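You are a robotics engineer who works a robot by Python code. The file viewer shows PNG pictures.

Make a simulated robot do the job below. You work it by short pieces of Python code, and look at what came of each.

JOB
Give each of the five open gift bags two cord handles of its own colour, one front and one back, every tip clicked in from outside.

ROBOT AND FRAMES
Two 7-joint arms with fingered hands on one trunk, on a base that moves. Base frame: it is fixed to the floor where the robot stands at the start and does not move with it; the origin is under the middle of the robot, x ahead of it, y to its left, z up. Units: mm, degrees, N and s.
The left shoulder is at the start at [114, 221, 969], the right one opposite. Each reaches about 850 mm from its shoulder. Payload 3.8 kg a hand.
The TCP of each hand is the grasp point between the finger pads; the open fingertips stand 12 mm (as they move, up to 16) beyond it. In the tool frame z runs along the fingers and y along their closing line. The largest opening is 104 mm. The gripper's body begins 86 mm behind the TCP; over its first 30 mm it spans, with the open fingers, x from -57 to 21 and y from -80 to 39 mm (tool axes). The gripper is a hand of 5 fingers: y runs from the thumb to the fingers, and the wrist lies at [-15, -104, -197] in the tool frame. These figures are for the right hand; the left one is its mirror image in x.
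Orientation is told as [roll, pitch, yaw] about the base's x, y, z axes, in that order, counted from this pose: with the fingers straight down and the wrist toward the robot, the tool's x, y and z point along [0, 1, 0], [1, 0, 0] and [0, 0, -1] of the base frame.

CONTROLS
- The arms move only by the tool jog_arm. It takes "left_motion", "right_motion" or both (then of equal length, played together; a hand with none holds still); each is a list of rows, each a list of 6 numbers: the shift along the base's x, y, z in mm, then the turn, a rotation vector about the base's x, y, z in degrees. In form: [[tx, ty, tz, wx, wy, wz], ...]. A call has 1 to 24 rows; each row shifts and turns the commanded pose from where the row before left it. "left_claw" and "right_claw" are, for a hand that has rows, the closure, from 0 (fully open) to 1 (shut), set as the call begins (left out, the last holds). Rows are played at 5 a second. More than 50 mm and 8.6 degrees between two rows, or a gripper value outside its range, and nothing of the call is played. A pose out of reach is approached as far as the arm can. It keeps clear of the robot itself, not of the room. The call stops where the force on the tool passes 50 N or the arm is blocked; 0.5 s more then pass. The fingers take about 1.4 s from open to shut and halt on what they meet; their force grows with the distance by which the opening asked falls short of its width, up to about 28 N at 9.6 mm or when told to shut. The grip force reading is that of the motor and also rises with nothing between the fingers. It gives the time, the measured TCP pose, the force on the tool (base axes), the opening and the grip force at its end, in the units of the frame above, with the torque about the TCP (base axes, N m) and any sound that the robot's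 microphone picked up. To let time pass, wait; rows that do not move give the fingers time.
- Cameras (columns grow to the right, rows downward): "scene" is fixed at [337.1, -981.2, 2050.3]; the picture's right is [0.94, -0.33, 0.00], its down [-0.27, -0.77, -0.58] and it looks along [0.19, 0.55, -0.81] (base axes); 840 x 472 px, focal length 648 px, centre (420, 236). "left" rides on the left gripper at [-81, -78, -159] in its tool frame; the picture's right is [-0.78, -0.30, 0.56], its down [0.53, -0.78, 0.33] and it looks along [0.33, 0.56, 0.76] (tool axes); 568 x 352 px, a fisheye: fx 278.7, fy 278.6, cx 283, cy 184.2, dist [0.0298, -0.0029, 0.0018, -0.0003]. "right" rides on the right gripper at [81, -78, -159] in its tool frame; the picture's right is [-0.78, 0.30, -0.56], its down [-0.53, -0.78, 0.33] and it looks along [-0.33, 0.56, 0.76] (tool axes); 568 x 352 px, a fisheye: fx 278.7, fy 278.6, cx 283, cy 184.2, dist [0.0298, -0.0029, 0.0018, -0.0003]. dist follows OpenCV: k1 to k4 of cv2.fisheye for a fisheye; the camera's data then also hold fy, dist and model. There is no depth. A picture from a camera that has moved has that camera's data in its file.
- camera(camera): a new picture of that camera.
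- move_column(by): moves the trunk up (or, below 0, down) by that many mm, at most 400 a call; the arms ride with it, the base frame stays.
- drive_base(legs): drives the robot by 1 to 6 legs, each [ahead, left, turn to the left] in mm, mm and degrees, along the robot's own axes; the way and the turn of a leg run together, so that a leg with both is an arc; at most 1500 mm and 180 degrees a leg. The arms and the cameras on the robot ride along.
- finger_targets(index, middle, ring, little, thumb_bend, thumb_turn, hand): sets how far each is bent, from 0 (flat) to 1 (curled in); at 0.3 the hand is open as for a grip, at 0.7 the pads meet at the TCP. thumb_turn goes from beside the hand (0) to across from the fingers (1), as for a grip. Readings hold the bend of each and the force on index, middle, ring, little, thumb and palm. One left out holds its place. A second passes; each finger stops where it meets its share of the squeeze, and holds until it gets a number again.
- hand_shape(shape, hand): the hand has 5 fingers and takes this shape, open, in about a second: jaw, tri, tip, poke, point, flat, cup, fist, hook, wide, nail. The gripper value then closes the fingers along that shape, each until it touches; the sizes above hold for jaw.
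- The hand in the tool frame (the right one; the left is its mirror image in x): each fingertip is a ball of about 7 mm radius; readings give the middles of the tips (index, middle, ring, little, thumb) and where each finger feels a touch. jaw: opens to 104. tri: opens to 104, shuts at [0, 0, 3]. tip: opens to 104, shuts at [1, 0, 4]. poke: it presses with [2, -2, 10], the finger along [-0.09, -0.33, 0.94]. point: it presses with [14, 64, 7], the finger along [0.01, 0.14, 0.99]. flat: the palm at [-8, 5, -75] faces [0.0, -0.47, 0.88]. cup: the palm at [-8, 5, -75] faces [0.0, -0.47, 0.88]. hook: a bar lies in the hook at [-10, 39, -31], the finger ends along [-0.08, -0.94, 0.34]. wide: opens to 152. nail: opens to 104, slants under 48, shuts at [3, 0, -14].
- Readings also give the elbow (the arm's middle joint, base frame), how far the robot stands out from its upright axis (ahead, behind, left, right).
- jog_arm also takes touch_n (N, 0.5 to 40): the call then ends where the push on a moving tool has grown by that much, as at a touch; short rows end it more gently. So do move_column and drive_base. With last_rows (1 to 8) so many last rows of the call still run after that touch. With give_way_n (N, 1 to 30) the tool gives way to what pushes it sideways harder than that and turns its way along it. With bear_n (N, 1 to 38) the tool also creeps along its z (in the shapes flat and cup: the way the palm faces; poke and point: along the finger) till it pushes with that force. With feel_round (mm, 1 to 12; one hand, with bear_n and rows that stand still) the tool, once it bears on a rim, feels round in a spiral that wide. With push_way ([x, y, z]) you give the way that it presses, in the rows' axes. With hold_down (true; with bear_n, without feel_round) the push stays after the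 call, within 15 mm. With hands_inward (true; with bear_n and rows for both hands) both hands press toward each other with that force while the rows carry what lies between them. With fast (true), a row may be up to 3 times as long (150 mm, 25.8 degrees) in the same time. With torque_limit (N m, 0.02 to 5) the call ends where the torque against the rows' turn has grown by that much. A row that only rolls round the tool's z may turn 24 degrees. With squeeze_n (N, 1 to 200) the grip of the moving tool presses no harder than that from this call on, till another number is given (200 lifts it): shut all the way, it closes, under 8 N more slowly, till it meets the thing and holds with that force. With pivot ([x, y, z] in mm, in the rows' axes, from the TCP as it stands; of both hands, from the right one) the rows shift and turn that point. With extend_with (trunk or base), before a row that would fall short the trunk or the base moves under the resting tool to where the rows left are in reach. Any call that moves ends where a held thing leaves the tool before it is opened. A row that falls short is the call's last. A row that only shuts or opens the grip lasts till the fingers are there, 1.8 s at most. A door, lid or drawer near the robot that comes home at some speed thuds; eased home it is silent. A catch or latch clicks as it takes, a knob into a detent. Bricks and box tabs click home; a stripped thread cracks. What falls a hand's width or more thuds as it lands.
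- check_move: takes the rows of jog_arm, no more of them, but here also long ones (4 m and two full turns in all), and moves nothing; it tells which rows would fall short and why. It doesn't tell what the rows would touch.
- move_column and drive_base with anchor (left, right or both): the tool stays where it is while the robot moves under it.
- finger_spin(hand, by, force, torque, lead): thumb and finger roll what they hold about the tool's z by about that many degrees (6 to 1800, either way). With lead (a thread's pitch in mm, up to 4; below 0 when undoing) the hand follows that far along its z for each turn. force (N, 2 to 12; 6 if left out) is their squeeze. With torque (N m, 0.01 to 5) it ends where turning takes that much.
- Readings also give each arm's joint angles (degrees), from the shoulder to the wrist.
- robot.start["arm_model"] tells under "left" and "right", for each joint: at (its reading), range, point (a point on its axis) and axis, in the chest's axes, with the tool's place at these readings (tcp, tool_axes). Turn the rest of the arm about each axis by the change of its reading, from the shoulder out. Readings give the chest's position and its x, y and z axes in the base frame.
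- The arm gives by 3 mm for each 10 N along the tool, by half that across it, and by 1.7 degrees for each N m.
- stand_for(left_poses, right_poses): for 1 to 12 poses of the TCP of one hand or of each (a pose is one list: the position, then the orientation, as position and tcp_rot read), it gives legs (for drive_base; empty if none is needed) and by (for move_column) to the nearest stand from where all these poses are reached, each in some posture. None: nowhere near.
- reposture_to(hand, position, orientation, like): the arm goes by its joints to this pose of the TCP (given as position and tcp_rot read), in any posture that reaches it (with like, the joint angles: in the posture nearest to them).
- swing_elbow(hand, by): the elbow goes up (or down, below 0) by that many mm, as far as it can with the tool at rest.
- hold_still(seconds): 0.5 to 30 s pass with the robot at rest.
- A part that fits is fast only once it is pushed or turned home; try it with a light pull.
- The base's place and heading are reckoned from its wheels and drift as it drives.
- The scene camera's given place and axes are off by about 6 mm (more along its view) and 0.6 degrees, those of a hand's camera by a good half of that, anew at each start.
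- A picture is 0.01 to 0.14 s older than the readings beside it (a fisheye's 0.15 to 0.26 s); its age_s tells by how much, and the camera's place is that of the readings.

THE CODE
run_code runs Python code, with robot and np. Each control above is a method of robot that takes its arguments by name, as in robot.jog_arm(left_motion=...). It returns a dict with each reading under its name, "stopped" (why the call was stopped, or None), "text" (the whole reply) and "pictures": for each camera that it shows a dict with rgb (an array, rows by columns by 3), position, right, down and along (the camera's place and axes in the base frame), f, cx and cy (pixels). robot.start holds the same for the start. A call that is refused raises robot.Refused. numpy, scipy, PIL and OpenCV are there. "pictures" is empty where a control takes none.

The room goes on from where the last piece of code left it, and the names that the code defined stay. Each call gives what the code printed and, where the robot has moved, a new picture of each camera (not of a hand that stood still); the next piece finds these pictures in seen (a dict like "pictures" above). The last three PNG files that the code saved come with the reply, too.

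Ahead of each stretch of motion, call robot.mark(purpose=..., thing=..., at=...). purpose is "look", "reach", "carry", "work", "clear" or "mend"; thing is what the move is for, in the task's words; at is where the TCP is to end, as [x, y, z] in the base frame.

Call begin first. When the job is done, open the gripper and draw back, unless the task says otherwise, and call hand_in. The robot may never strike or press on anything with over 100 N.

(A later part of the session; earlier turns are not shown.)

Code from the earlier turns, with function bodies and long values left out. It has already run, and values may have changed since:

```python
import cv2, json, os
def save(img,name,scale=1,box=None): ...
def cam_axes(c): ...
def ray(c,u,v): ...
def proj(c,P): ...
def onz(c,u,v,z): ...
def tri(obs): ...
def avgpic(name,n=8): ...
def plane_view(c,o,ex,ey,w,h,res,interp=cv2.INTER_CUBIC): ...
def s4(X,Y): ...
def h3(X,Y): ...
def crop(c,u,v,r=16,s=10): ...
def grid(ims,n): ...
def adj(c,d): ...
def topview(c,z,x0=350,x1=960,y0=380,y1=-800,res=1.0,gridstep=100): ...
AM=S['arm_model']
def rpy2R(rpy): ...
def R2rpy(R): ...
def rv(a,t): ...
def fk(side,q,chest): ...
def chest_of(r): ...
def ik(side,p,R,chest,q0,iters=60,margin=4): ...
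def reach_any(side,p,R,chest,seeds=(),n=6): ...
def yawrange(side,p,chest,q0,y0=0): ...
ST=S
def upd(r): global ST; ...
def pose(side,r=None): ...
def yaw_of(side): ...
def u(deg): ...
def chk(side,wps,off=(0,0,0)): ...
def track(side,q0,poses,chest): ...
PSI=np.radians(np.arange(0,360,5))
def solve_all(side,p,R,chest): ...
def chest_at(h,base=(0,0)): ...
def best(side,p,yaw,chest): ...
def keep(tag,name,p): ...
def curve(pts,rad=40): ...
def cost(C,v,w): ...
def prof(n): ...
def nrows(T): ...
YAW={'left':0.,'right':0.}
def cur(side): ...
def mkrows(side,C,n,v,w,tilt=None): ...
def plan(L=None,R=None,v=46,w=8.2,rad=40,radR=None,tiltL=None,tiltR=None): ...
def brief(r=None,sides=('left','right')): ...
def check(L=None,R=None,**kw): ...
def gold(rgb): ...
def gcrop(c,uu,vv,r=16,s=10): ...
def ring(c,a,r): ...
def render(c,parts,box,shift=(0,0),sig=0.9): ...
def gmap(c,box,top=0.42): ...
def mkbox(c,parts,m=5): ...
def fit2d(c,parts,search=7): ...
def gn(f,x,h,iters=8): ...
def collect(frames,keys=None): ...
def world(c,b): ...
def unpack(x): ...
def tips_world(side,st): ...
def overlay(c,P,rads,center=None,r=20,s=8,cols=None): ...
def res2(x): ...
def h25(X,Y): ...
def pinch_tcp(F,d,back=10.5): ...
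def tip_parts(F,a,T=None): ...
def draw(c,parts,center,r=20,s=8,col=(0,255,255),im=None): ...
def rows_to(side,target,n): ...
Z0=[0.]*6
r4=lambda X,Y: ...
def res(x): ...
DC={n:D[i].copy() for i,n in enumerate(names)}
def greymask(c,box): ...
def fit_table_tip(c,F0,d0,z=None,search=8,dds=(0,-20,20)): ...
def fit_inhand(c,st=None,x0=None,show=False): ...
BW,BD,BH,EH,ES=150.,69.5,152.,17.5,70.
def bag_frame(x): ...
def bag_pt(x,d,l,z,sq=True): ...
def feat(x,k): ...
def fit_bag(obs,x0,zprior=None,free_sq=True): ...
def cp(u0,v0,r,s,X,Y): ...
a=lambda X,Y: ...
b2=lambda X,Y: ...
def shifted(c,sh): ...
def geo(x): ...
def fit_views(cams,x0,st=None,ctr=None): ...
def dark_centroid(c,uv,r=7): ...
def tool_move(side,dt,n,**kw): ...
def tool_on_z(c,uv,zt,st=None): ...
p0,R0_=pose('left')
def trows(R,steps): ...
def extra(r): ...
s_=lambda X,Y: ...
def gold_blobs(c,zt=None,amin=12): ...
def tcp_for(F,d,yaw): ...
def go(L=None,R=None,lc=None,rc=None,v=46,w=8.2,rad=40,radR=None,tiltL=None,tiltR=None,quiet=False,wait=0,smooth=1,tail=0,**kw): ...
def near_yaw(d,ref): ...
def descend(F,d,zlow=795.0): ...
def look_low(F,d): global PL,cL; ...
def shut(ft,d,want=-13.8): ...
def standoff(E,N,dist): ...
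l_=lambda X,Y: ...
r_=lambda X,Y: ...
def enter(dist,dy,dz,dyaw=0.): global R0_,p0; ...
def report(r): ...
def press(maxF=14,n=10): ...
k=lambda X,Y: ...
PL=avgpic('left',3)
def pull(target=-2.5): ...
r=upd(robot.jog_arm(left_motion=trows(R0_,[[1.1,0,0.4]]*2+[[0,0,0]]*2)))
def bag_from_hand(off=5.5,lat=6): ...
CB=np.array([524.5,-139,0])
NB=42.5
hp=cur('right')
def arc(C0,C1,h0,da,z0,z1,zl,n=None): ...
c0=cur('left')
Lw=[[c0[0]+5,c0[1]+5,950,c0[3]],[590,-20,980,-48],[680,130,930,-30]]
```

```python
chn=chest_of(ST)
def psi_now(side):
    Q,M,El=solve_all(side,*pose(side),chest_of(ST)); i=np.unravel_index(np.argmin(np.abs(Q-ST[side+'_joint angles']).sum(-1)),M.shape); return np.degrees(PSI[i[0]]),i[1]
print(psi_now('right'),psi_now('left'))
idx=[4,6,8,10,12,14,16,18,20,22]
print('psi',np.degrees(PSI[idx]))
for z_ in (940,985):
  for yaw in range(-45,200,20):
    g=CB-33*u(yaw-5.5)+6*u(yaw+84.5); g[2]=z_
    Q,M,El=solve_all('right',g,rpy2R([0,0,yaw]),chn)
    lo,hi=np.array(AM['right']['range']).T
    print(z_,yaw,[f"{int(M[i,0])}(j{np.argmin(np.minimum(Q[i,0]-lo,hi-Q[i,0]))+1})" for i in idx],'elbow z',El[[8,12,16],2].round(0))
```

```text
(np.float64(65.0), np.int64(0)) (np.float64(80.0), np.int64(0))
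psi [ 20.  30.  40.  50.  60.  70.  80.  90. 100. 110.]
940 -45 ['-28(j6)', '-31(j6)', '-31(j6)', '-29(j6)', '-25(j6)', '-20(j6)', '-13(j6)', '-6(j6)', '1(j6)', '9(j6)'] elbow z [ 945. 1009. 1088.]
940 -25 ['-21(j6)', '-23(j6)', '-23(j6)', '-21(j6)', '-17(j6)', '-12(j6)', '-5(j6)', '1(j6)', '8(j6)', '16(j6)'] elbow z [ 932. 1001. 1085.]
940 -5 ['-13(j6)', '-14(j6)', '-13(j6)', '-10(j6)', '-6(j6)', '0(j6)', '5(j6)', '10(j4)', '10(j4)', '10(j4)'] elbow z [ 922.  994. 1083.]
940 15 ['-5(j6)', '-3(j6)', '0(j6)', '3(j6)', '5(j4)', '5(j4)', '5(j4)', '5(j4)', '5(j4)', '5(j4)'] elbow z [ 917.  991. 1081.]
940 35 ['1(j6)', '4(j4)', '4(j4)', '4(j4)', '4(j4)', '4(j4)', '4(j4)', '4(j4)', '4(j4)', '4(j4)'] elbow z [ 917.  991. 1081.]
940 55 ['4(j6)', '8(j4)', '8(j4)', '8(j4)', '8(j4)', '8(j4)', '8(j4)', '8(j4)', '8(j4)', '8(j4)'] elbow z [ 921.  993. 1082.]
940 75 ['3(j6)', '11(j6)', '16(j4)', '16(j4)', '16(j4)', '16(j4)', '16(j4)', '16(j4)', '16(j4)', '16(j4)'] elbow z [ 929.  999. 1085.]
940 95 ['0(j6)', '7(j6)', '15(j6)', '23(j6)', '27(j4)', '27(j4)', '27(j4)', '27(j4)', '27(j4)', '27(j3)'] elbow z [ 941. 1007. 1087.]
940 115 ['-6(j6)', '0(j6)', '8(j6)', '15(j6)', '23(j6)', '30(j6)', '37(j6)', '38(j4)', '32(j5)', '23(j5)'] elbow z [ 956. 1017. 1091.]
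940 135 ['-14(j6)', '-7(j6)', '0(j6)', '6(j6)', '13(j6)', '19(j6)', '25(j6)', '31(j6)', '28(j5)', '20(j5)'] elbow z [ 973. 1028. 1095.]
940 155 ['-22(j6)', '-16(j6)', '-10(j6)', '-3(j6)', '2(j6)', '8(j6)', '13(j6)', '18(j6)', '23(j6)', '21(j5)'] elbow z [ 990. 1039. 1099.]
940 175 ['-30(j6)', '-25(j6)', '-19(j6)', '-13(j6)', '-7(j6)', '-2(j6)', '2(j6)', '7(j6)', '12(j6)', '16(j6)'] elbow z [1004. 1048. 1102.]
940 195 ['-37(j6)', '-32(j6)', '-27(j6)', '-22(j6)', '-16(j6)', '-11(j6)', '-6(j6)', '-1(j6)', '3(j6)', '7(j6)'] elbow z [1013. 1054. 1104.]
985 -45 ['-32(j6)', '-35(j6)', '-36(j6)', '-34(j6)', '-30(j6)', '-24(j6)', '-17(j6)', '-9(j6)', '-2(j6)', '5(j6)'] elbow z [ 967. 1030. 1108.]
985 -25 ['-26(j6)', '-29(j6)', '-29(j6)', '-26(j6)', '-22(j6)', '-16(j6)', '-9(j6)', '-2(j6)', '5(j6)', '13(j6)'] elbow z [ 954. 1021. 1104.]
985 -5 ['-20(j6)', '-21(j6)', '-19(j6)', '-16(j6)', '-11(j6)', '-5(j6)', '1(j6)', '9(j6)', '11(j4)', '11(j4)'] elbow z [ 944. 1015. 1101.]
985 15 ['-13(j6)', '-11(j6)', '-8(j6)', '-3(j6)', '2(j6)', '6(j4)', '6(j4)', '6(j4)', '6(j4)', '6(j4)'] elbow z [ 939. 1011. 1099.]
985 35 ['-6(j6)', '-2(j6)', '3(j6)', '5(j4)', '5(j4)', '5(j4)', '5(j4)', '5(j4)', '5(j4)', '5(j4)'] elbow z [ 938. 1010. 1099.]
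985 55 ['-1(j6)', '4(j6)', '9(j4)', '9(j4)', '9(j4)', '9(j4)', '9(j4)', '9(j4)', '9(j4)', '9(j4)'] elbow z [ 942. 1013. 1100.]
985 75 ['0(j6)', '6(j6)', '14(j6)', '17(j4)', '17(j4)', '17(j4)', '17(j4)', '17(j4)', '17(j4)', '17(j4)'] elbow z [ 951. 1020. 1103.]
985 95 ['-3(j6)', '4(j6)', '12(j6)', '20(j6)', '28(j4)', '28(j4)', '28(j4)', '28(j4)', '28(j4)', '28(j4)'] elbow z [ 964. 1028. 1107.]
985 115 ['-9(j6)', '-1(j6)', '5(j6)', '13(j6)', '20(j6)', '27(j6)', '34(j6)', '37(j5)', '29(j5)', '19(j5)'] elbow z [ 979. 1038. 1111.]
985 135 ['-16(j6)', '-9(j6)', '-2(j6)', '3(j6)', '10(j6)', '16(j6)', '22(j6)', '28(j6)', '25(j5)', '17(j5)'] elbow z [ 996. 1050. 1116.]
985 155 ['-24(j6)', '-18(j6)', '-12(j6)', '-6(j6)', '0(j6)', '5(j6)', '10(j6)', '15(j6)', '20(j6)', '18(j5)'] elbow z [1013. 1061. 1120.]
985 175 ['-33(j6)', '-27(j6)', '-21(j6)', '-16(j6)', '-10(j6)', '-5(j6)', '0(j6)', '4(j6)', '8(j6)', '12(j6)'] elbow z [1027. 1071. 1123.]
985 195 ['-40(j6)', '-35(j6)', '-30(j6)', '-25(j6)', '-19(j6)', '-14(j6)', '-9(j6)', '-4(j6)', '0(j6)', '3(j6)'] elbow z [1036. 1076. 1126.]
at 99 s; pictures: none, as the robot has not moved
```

```python
robot.mark(purpose='clear',thing='finished handle of the red gift bag',at=[680,130,930])
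c0=cur('left')
r=go([[c0[0]+6,c0[1]+6,950,c0[3]],[585,-25,975,-48]],lc=0.79,wait=2,rad=12,v=30)
robot.mark(purpose='carry',thing='red gift bag, turned round for its other handle',at=[542,-163,925])
hp=cur('right'); W1=arc(CB,CB,hp,90,hp[2],925,947)
r=go([[680,130,930,-30]],W1,radR=10)
print(r.get('right_touch'))
```

```text
t 101.3 stopped: None | sound: []
  left [588.8, -23.2, 974.6] [0.1, -0.4, -48.1] F [-0.4, 0.6, -0.4] gap 22.2 grip 0.0 ff [0.1, 0.0, 0.0, 0.0, 0.0, 0.0] q [84, 57, -65, 120, 80, -68, 14] elb [356, 327, 1089]
t 104.7 stopped: None | sound: []
  left [679.0, 127.6, 930.7] [-0.1, 0.4, -29.7] F [-0.3, -0.3, 0.1] gap 22.2 grip 0.0 ff [0.0, 0.0, 0.0, 0.1, 0.0, 0.0] q [80, 65, -66, 103, 80, -61, 6] elb [312, 355, 1090]
  right [538.2, -168.8, 925.3] [-0.4, 0.1, 140.8] F [0.9, -2.3, 12.6] gap 0.3 grip 21.7 ff [15.8, 4.7, 0.1, 0.2, 23.3, 0.0] q [-67, 147, 72, 93, 138, -78, -92] elb [429, -481, 1175]
[[7.6, 1.0, 4.1], [-9.4, -3.3, -0.1], None, None, [1.0, -3.0, 1.8]]
at 105 s; pictures: scene, right, left
```

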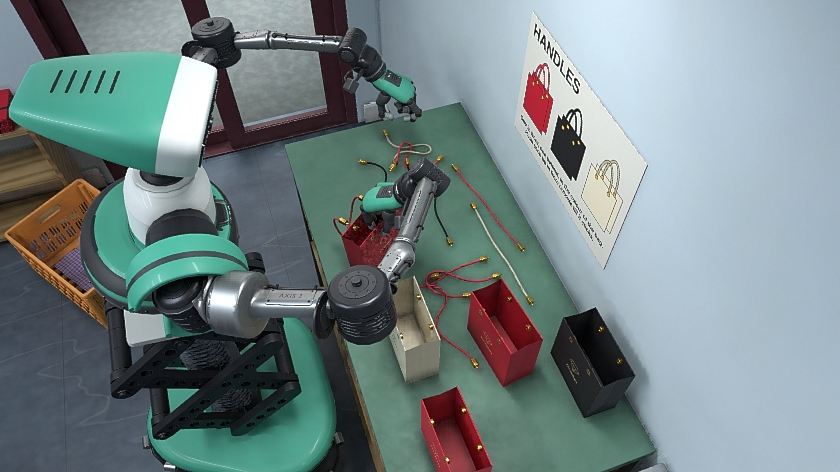

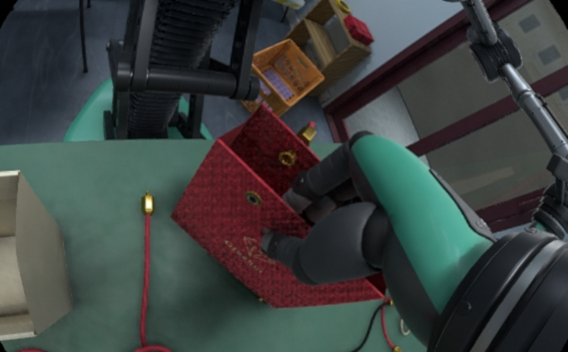

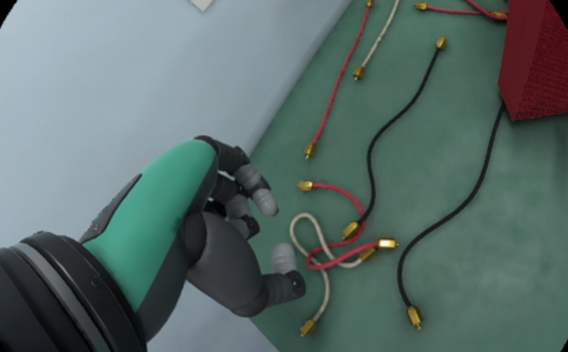

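```python
PL=avgpic('left',3); PR=avgpic('right',3); cL=adj(PL,DC['left']); cR=adj(PR,DC['right']); SC=avgpic('scene',4)
save(np.hstack([crop(PL,505,110,45,7),crop(PR,268,295,45,7)]),'a.png')
save(crop(PL,345,235,60,7),'b.png')
hp=cur('right'); print(onz(cR,262,299,806))
for dxy in[(-28,-5),(-25,-20),(-28,10)]:
    print(dxy,check(None,[[hp[0],hp[1],946,hp[3]-2],[hp[0]+dxy[0],hp[1]+dxy[1],946,143],[hp[0]+dxy[0],hp[1]+dxy[1],928,143],[hp[0]+dxy[0],hp[1]+dxy[1],1040,135]],radR=8))
```

```text
[ 599.27542675 -126.32652751  806.        ]
(-28, -5) (5, 'every row is in reach')
(-25, -20) (5, 'every row is in reach')
(-28, 10) (5, 'every row is in reach')
at 106 s; pictures: scene, a.png, b.png
```

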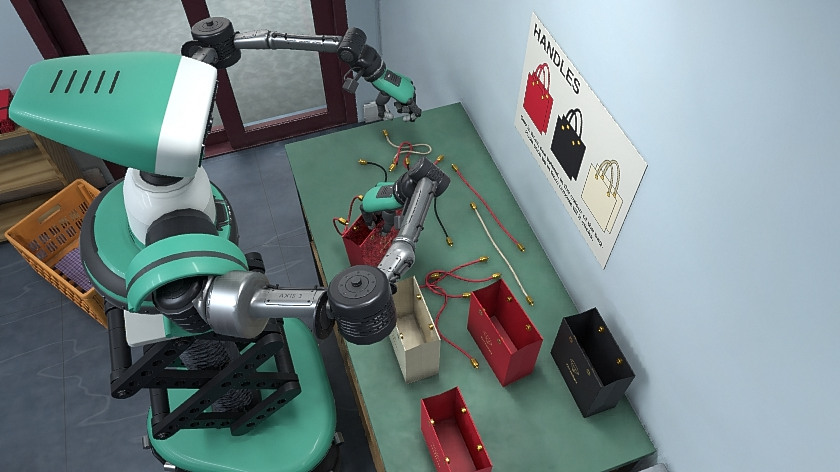

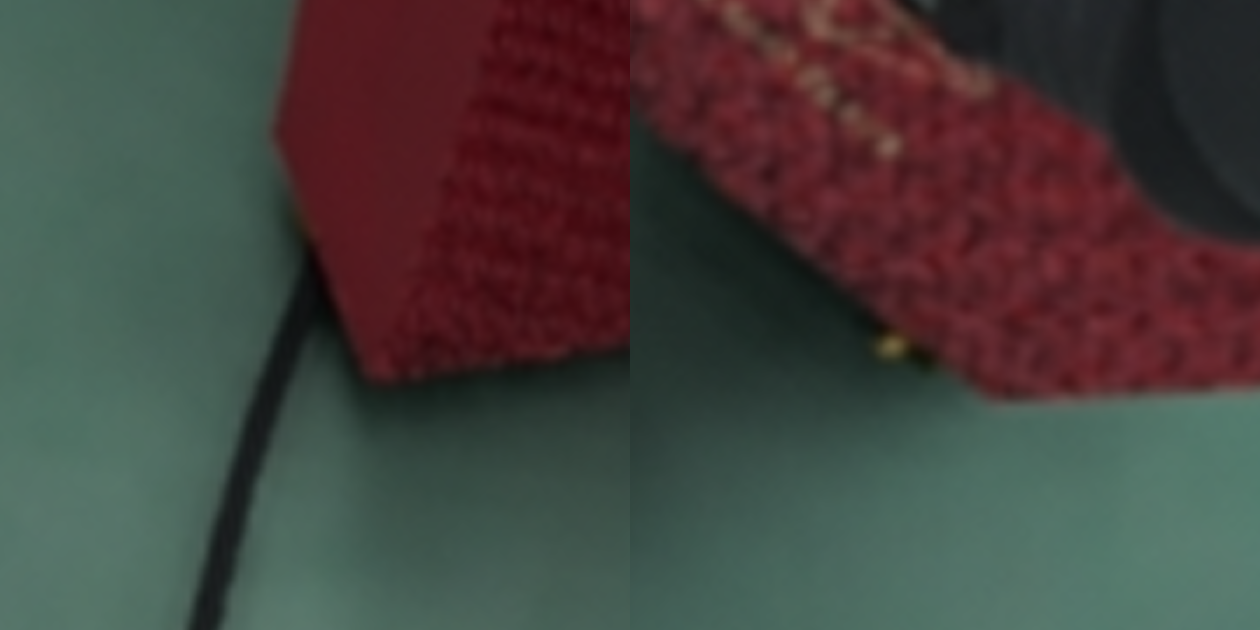

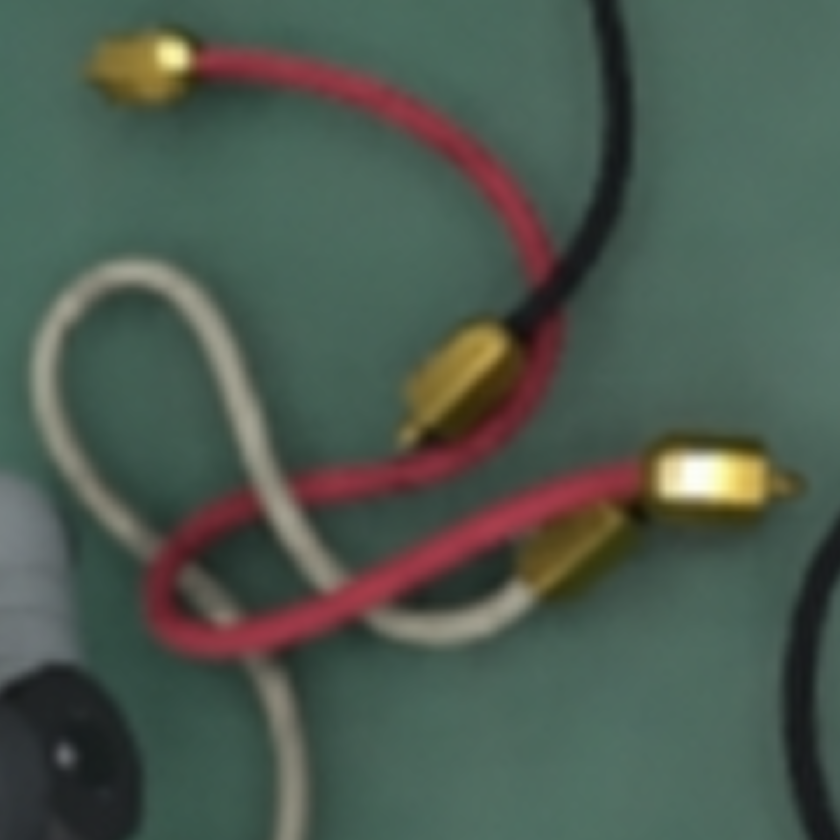

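```python
robot.mark(purpose='mend',thing='red gift bag, off the black cord\'s tip',at=[511,-172,926])
r=go(None,[[hp[0]-3,hp[1],944,hp[3]],[hp[0]-27,hp[1]-3,944,143],[hp[0]-27,hp[1]-3,926,143]],v=14,radR=8)
PR=avgpic('right',2)
if r['right_wrist_force'][2]<9:
    robot.mark(purpose='clear',thing='red gift bag',at=[511,-172,1035])
    hp=cur('right'); r=go(None,[[hp[0],hp[1],1035,hp[3]-3]],rc=0.66,wait=3,v=35)
PR=avgpic('right',3); SC=avgpic('scene',4)
save(np.hstack([crop(PR,270,230,120,3),crop(SC,365,235,45,8)]),'a.png')
```

```text
t 107.3 stopped: None | sound: []
  right [514.3, -169.2, 920.6] [0.2, -0.1, 143.2] F [0.3, -0.5, 0.8] gap 0.3 grip 22.1 ff [14.2, 4.3, 0.0, 0.7, 19.1, 0.0] q [-65, 146, 68, 98, 140, -75, -93] elb [422, -481, 1187]
t 110.7 stopped: None | sound: []
  right [513.9, -170.8, 1035.4] [0.0, 0.5, 140.1] F [-0.4, -0.1, -0.7] gap 34.6 grip 0.0 ff [0.0, 0.1, 0.1, 0.0, 0.1, 0.0] q [-54, 144, 74, 97, 148, -84, -85] elb [400, -490, 1233]
at 111 s; pictures: scene, right, a.png
```

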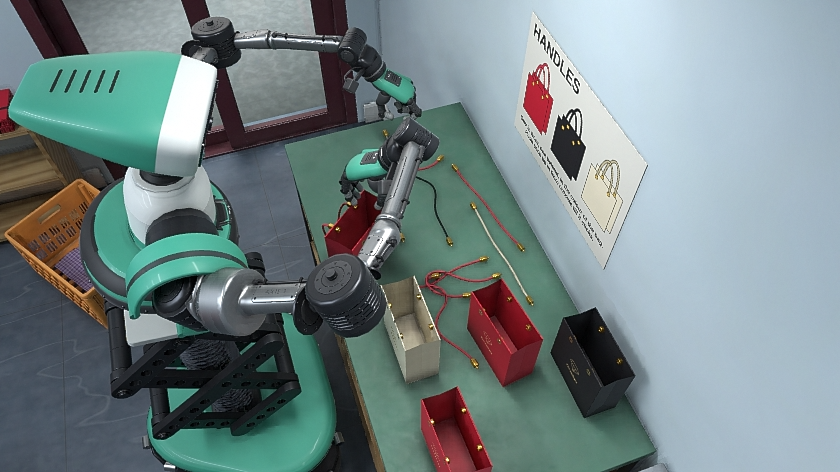

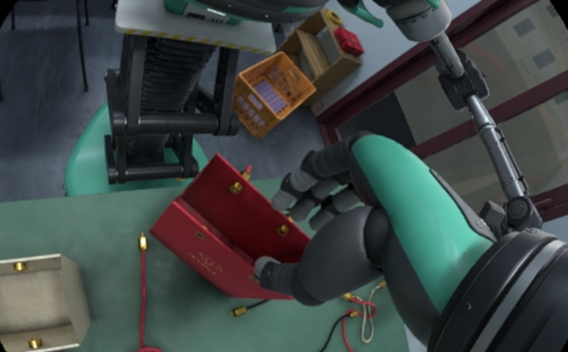

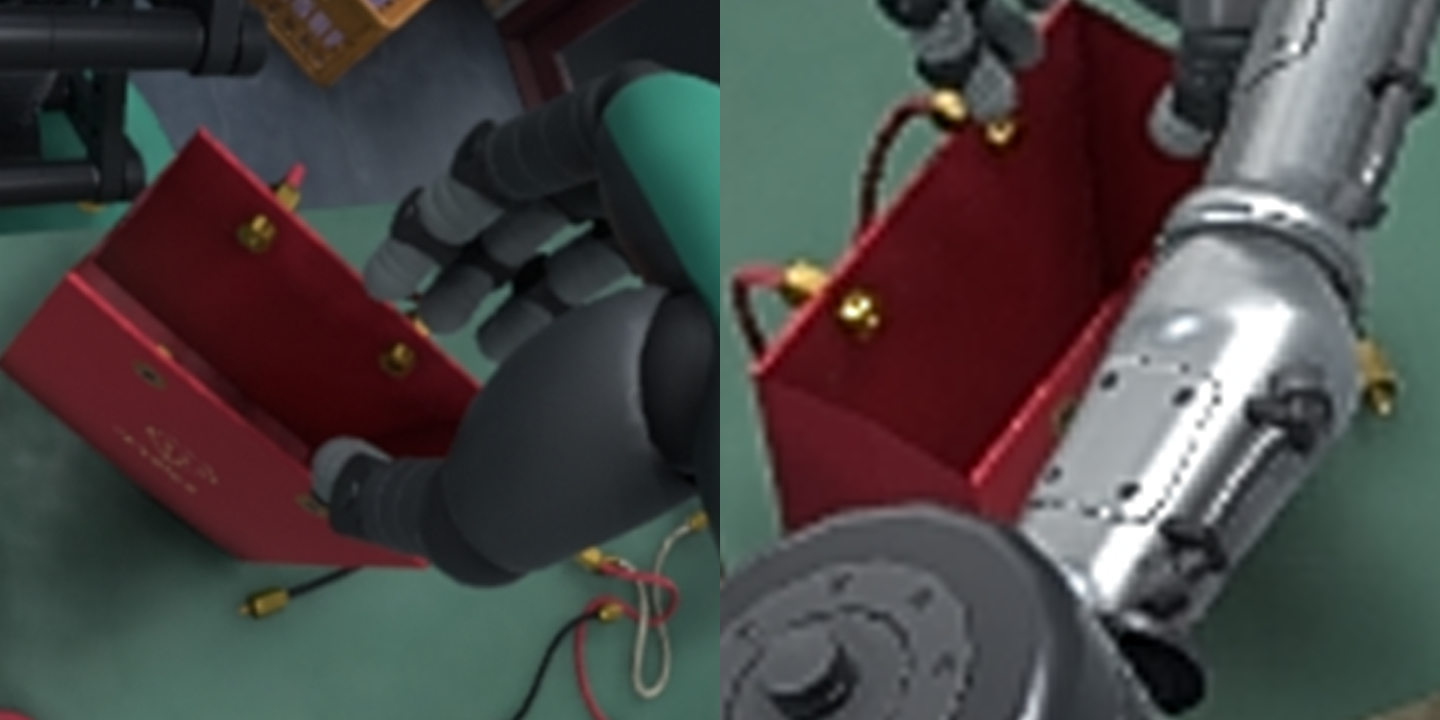

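```python
cR=adj(PR,DC['right']); k=lambda X,Y:cp(270,230,120,3,X,Y)
obs=[(cR,'wl',k(203,130)),(cR,'hl',k(72,275)),(cR,'hr',k(428,566)),(cR,'swl',k(256,233)),(cR,'swr',k(398,358)),(cR,'ring_l',k(148,375)),(cR,'hlb',k(2,368)),(cR,'hrb',k(243,560))]
XB,e=fit_bag(obs,[518,-168,953,135,0,0,1.0],free_sq=False); print(XB.round(1),e)
CB=bag_pt(XB,BD/2,0,0)*[1,1,0]; NB=XB[3]; print(CB,NB)
N2=NB-180; g=CB-33*u(N2)+4*u(N2+90); yaw2=N2+5
for z_ in(1010,938):
    Q,M,El=solve_all('right',[g[0],g[1],z_],rpy2R([0,0,yaw2]),chest_of(ST))
    print(z_,[(int(np.degrees(PSI[i])),int(M[i,0]),Q[i,0].round(0).tolist()) for i in(20,22,24,26)])
```

```text
[ 521.4 -168.4  957.4  129.9   -0.2   -0.1    1. ] {'wl0': [-0.6, 0.1], 'hl1': [-0.5, -0.3], 'hr2': [0.1, -0.5], 'swl3': [0.7, 1.2], 'swr4': [-0.1, 1.0], 'ring_l5': [1.5, -0.0], 'hlb6': [-1.3, -1.1], 'hrb7': [0.4, 0.0]}
[ 499.14369747 -141.73980052    0.        ] 129.90684865595685
1010 [(100, -5, [114.0, 13.0, -87.0, 117.0, 85.0, -121.0, 144.0]), (110, 2, [123.0, 13.0, -93.0, 117.0, 91.0, -112.0, 144.0]), (119, 10, [132.0, 12.0, -100.0, 117.0, 97.0, -104.0, 144.0]), (130, 18, [141.0, 10.0, -106.0, 117.0, 102.0, -96.0, 143.0])]
938 [(100, 0, [109.0, 12.0, -96.0, 119.0, 78.0, -115.0, 148.0]), (110, 8, [118.0, 10.0, -102.0, 119.0, 84.0, -107.0, 150.0]), (119, 16, [127.0, 8.0, -107.0, 119.0, 90.0, -98.0, 150.0]), (130, 22, [135.0, 5.0, -113.0, 119.0, 96.0, -90.0, 150.0])]
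at 111 s; pictures: none, as the robot has not moved
```

```python
robot.mark(purpose='reach',thing='handle wall of the red gift bag',at=[float(g[0]),float(g[1]),938])
try:
    r=upd(robot.reposture_to(hand='right',position=[float(g[0]),float(g[1]),1040.],orientation=[0.,0.,float(yaw2)],like=[132,14,-98,116,99,-106,142])); YAW['right']=yaw2; brief(r)
except robot.Refused as ex: print('refused',ex)
```

```text
t 116.9 stopped: None | sound: []
  left [678.3, 127.8, 930.5] [-0.1, 0.4, -29.7] F [-0.6, 0.5, 0.1] gap 22.2 grip 0.1 ff [0.1, 0.0, 0.0, 0.1, 0.1, 0.0] q [81, 66, -67, 103, 80, -61, 6] elb [313, 356, 1091]
  right [481.3, -113.8, 1039.2] [-0.2, 0.0, -45.3] F [0.6, -0.2, 1.0] gap 34.6 grip 0.1 ff [0.0, 0.0, 0.1, 0.0, 0.1, 0.0] q [137, 12, -98, 115, 101, -105, 141] elb [404, -370, 1299]
at 117 s; pictures: scene, right
```

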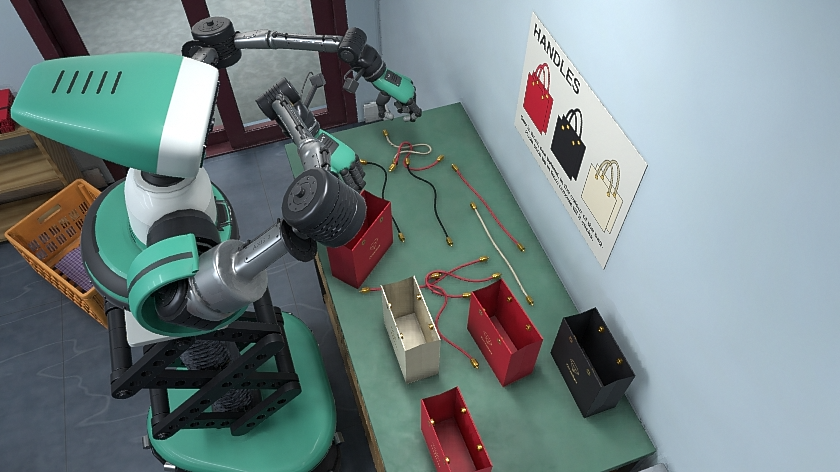

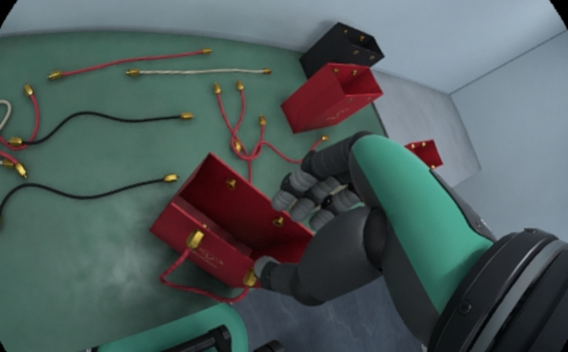

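```python
PL=avgpic('left',3); cL=adj(PL,DC['left']); P=onz(cL,386,243,806)
F,d,q=fit_table_tip(cL,P+8*u(-140),-140); print(F,d,q)
yaw=near_yaw(d,YAW['left']); t=tcp_for(F,d,yaw); h=t-5*u(d)
PR=avgpic('right',3); cR=adj(PR,DC['right'])
print('rim check',onz(cR,179,197,955).round(1),bag_pt(XB,BD,-75,0).round(1),onz(cR,210,153,955).round(1),bag_pt(XB,0,-75,0).round(1))
Lw=[[h[0],h[1],828,yaw]]; Rw=[[g[0],g[1],938,yaw2]]
robot.mark(purpose='reach',thing='tip of the second red cord, and the bag\'s handle wall',at=[float(t[0]),float(t[1]),793])
print(check(Lw,Rw))
r=go(Lw,Rw,v=30)
PL=avgpic('left',3); cL=adj(PL,DC['left']); F,d,q=fit_table_tip(cL,F,d); print(F,d,q)
save(draw(cL,tip_parts(F,u(d)),proj(cL,F-15*u(d)),60,6),'a.png')
```

```text
[642.41487382  92.66261798 806.        ] -151.5634676348359 0.7416363353215832
rim check [538.6 -82.8 955. ] [534.4 -67.  957.7] [ 577.4 -127.2  955. ] [ 579.  -120.3  957.5]
(5, 'every row is in reach')
t 118.4 stopped: None | sound: []
  left [658.7, 99.7, 828.8] [0.3, -0.2, -61.7] F [0.0, -1.0, 0.4] gap 22.2 grip 0.1 ff [0.0, 0.0, 0.0, 0.0, 0.0, 0.0] q [70, 60, -68, 93, 98, -56, -39] elb [325, 336, 1050]
  right [480.6, -112.5, 940.5] [0.2, -0.2, -44.7] F [-0.5, 0.6, -0.5] gap 34.6 grip 0.0 ff [0.0, 0.0, 0.0, 0.0, 0.0, 0.0] q [131, 7, -109, 119, 93, -96, 150] elb [430, -350, 1271]
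[641.50962663  92.8406195  806.        ] -156.41163607521625 0.8302658077842291
at 118 s; pictures: scene, right, left, a.png
```

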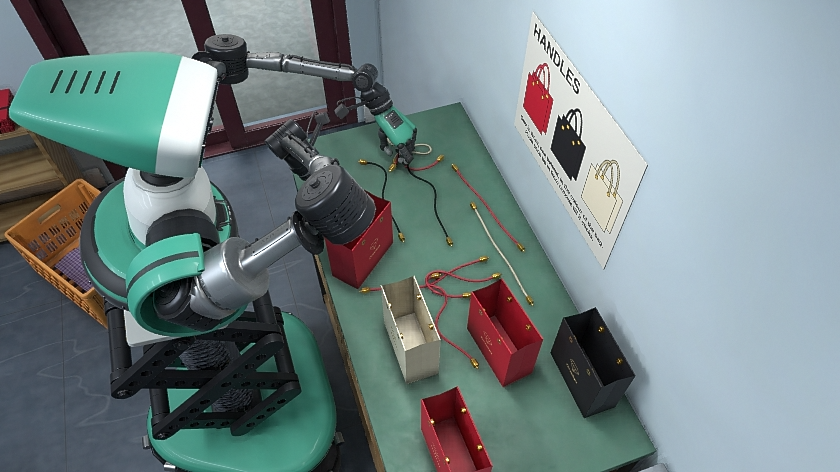

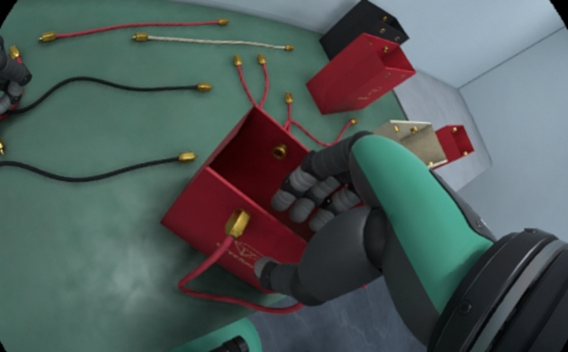

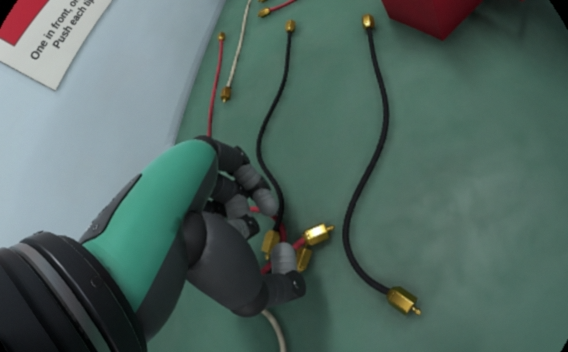

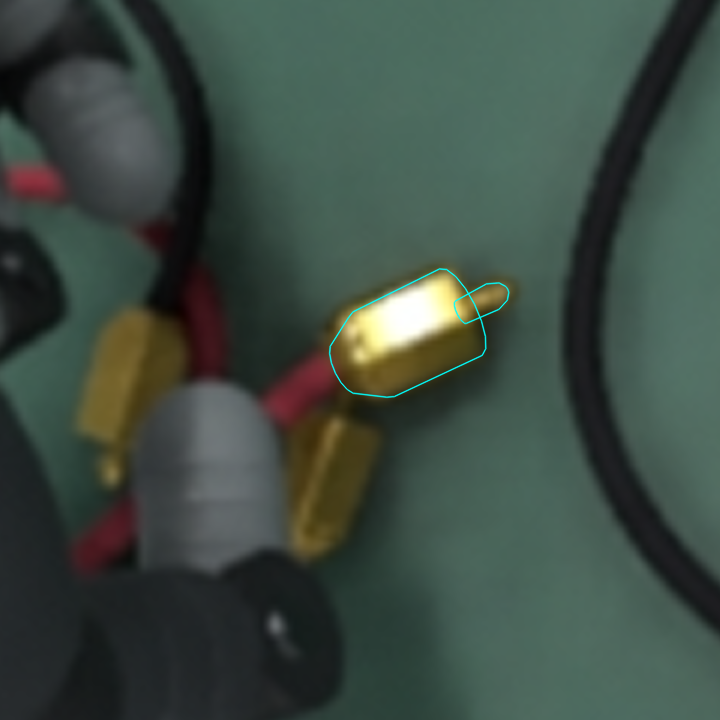

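```python
def tipview(c,F,d,z=None,w=140,h=130,res=0.2):
    ex=u(d); ey=u(d-90); o_=np.array([F[0],F[1],z or 805.])-ex*w*0.6-ey*h/2
    im=plane_view(c,o_,ex,ey,w,h,res).copy()
    P=lambda a,b:(int((a+w*0.6)/res),int((b+h/2)/res))
    for y0,y1,hw in((10,52,9),(-10,-42,8)):
        cv2.rectangle(im,P(-11-hw,y0),P(-11+hw,y1),(255,255,0),1)
    return im
save(tipview(cL,F,d),'a.png')
```

```text
at 118 s; pictures: a.png
```

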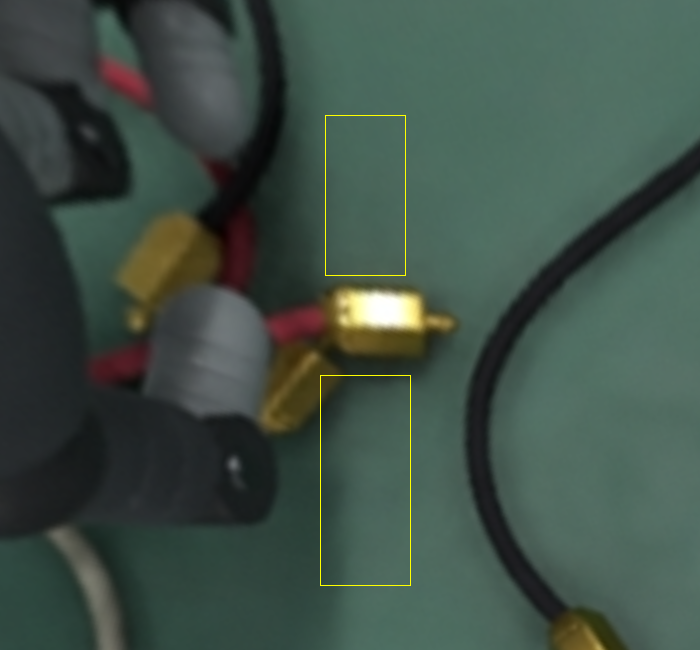

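```python
r=upd(robot.jog_arm(right_motion=[Z0]*2,right_claw=1,squeeze_n=20)); brief(r,('right',)); print(r.get('right_touch'))
F,d,ft=descend(F+0.8*u(d),d)
```

```text
t 120.6 stopped: None | sound: []
  right [481.0, -113.0, 940.2] [0.4, -0.2, -44.7] F [1.4, 0.2, 0.4] gap 0.0 grip 20.2 ff [12.4, 2.0, 1.9, 0.0, 16.3, 0.1] q [131, 7, -109, 119, 93, -96, 150] elb [429, -348, 1271]
[[4.2, -0.1, 3.9], [-9.9, -2.5, 2.1], [-26.1, -6.4, -0.2], None, [-0.5, -4.0, 1.6]]
t 123.5 stopped: None | sound: []
  left [653.6, 96.7, 792.2] [0.0, 0.1, -66.5] F [-0.6, -1.5, 2.8] gap 22.2 grip 0.0 ff [2.5, 0.0, 0.0, 0.0, 0.6, 0.1] q [66, 58, -68, 89, 99, -55, -47] elb [329, 334, 1039]
[-0.15, -0.17, 2.16]
tip [644.2  93.3 805.6] -158.7 q 0.87 face in tool [-10.   -0.6 -13.4] dyaw -2.2
at 124 s; pictures: scene, right, left, a.png
```

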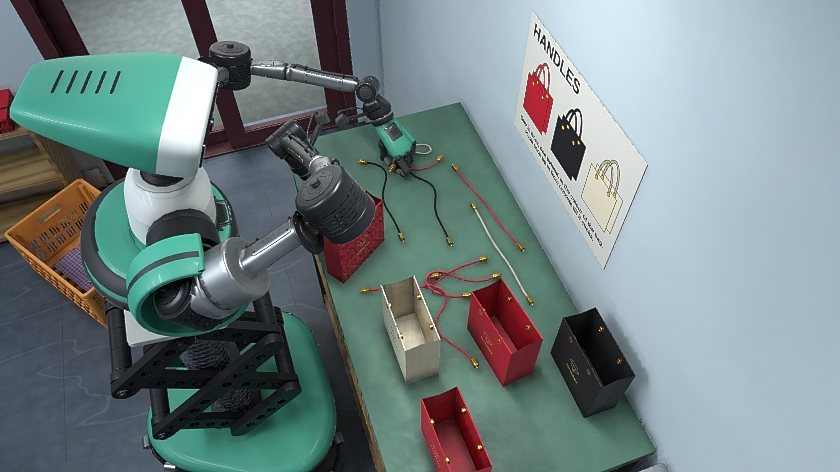

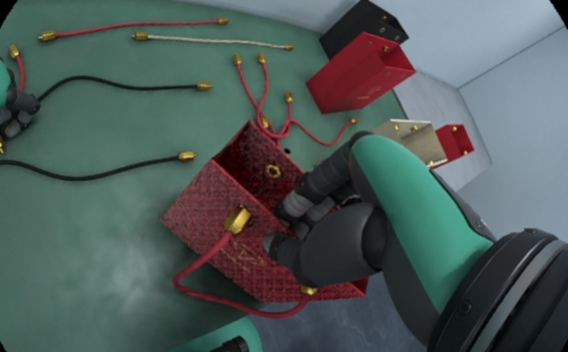

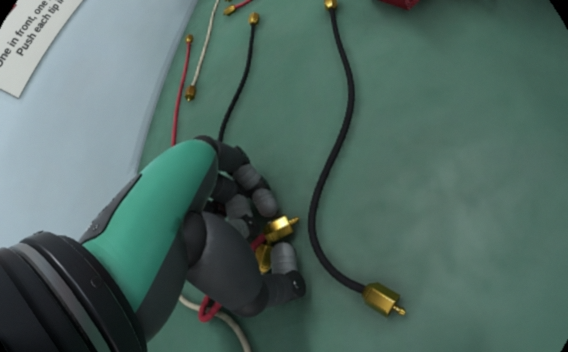

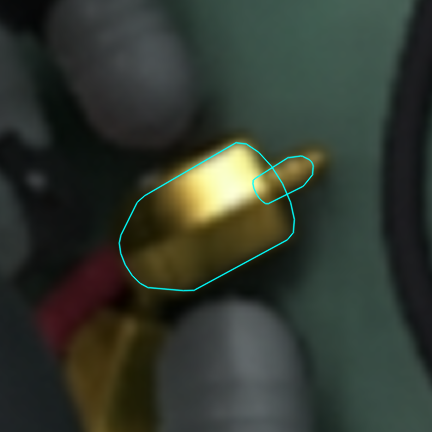

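```python
ft=np.array([-12.0,-0.8,-13.4]); ok=shut(ft,-157.5)
if ok:
    robot.mark(purpose='carry',thing='second red cord and the red gift bag to the work place',at=[740,100,1105])
    upd(robot.jog_arm(left_motion=[[0,0,8,0,0,0]]*2))
    c0=cur('left'); hp=cur('right'); CBn,Nn=bag_from_hand(10,4); CS=np.array([522,-135,0.])
    W=arc(CBn,CS,hp,45-Nn,hp[2],hp[2],hp[2]+20); e=W[-1]
    W[-2]=[e[0]+4*u(45)[0],e[1]+4*u(45)[1],e[2]+20,e[3]]; W.insert(len(W)-1,[e[0]+4*u(45)[0],e[1]+4*u(45)[1],e[2]+4,e[3]])
    Lw=[[c0[0]+5,c0[1]+3,850,c0[3]],[695,115,950,-55],[735,100,1110,-40]]
    print(check(Lw,W,radR=8))
    r=go(Lw,W,v=34,radR=8); print(r.get('left_touch'),r.get('right_touch'))
```

```text
t 124.8 stopped: None | sound: []
  left [655.6, 98.0, 791.9] [-0.1, 0.0, -67.4] F [0.9, -0.3, 1.7] gap 8.5 grip 4.9 ff [1.2, 0.0, 0.0, 0.1, 0.0, 0.0] q [66, 57, -68, 88, 100, -56, -48] elb [331, 329, 1039]
[[-6.7, 11.2, -9.2], None, None, None, None]
(15, 'every row is in reach')
t 129.6 stopped: None | sound: []
  left [735.3, 99.5, 1111.4] [0.0, 0.2, -40.3] F [-0.5, 0.1, 0.4] gap 0.0 grip 5.1 ff [0.0, 0.1, 0.0, 0.0, 0.0, 0.1] q [102, 44, -61, 74, 90, -83, -11] elb [400, 286, 1150]
  right [496.6, -154.7, 940.3] [0.0, 0.0, 54.9] F [0.0, -2.2, 6.3] gap 0.2 grip 20.3 ff [12.2, 1.3, 2.3, 0.0, 17.8, 0.0] q [129, 52, -116, 136, 81, -43, 34] elb [354, -556, 1213]
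None [[4.1, 0.1, 4.8], [-10.4, -2.0, 1.7], [-27.3, -4.1, 0.3], None, [-2.0, -3.1, 2.7]]
at 130 s; pictures: scene, right, left
```

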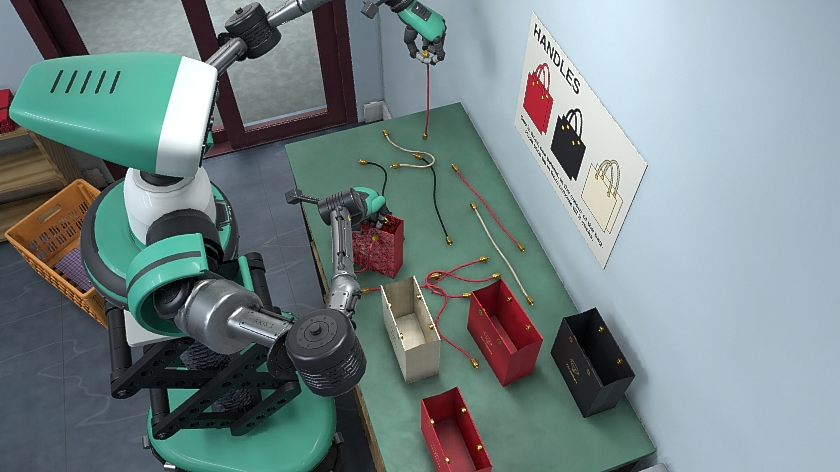

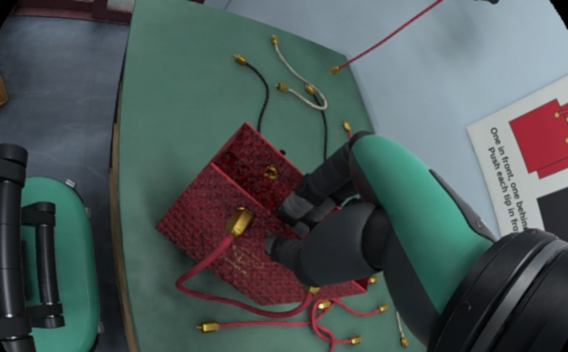

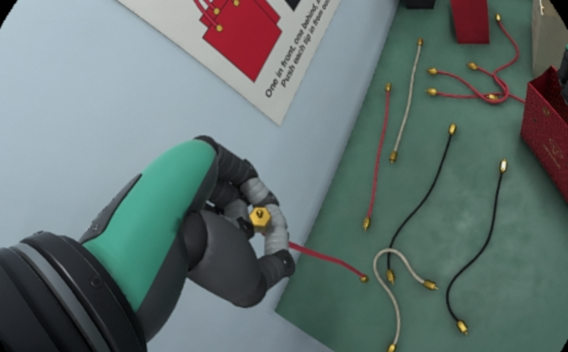

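```python
robot.mark(purpose='mend',thing='second red cord, laid down to be pinched anew',at=[758,-25,800])
Lw=[[765,195,1085,-25],[764,150,980,-10],[760,40,860,0],[758,-25,812,0],[758,-35,799,0]]
print(check(Lw))
r=go(Lw,v=24,rad=[30,40,40,10])
PL=avgpic('left',2); save(crop(PL,270,230,60,5),'a.png')
```

```text
(12, 'every row is in reach')
t 131.6 stopped: stopped in row 7 (left hand): the held thing left the tool; the commanded pose is now the measured one | sound: []
  left [763.1, 184.6, 1061.5] [0.0, 0.0, -21.7] F [-0.2, -0.4, -0.1] gap 0.0 grip 5.3 ff [0.0, 0.9, 0.1, 0.0, 0.0, 0.0] q [98, 51, -64, 73, 82, -76, -2] elb [374, 311, 1131]
at 132 s; pictures: scene, left, a.png
```

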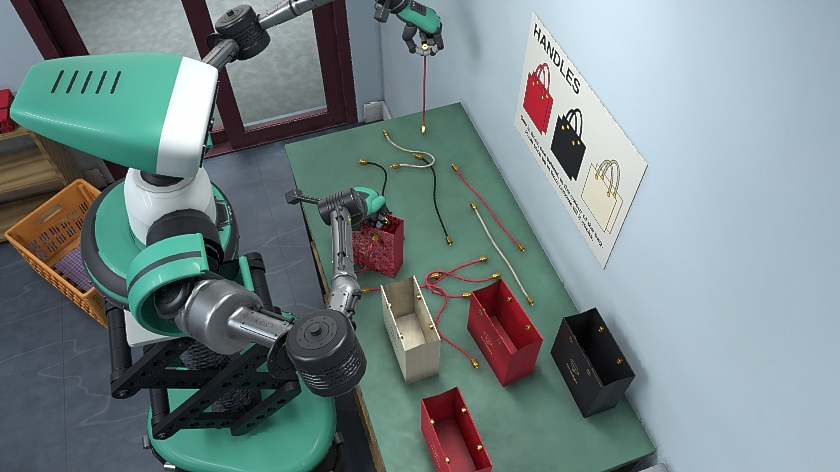

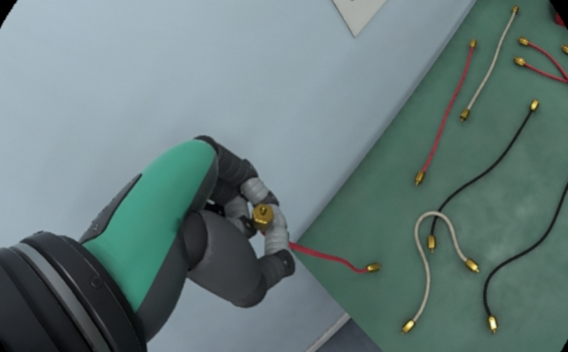

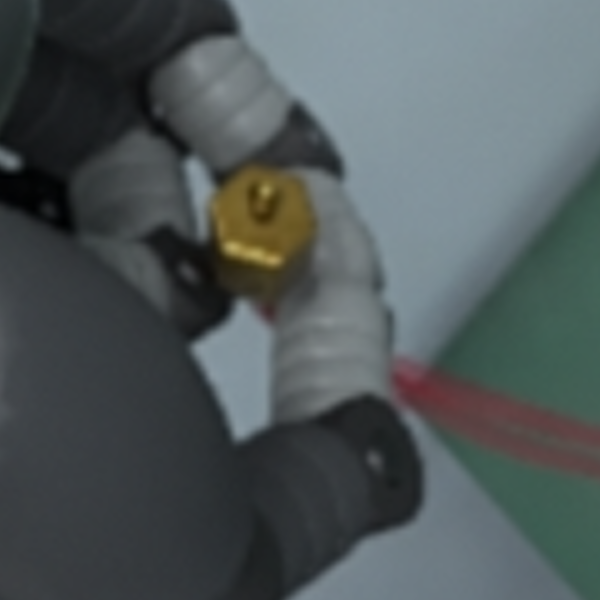

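```python
r=go(Lw[1:],v=26,rad=[40,40,10])
PL=avgpic('left',2); save(crop(PL,270,230,60,5),'a.png')
```

```text
t 137.3 stopped: None | sound: []
  left [757.9, -34.3, 797.7] [0.1, 0.1, 0.1] F [0.3, 0.8, 0.9] gap 0.0 grip 4.6 ff [0.1, 0.7, 0.1, 0.1, 0.0, 0.1] q [78, 29, -81, 80, 41, -64, 59] elb [426, 215, 1030]
at 137 s; pictures: scene, left, a.png
```

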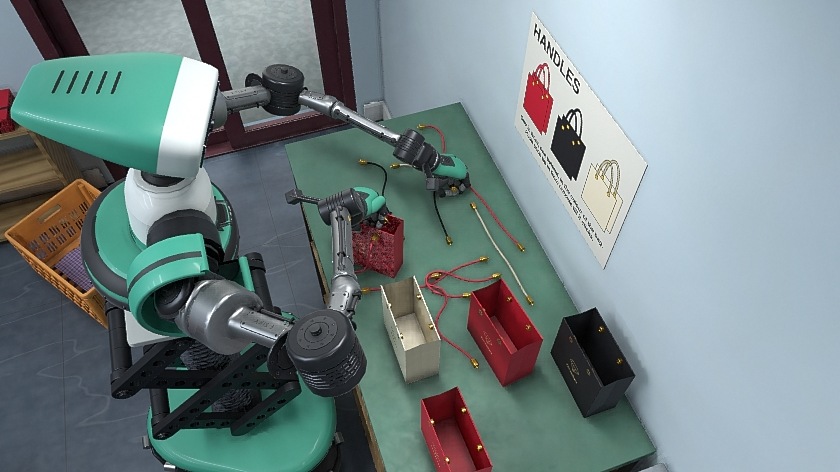

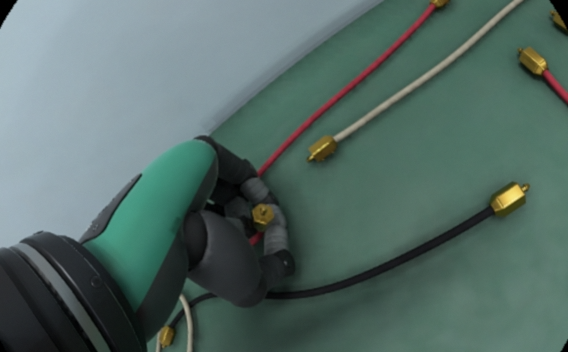

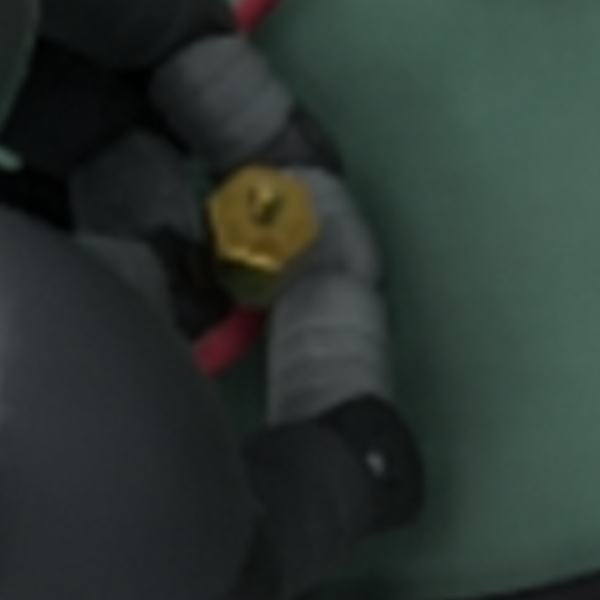

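```python
r=upd(robot.jog_arm(left_motion=[Z0]*5,left_claw=0.77)); brief(r,('left',))
PL=avgpic('left',2); save(crop(PL,270,230,60,5),'a.png')
```

```text
t 141.2 stopped: None | sound: []
  left [758.1, -34.3, 797.7] [0.1, 0.1, 0.1] F [-0.7, -1.1, 0.3] gap 24.1 grip 0.1 ff [0.0, 0.1, 0.1, 0.0, 0.0, 0.1] q [78, 29, -81, 80, 40, -64, 59] elb [426, 215, 1030]
at 141 s; pictures: scene, left, a.png
```

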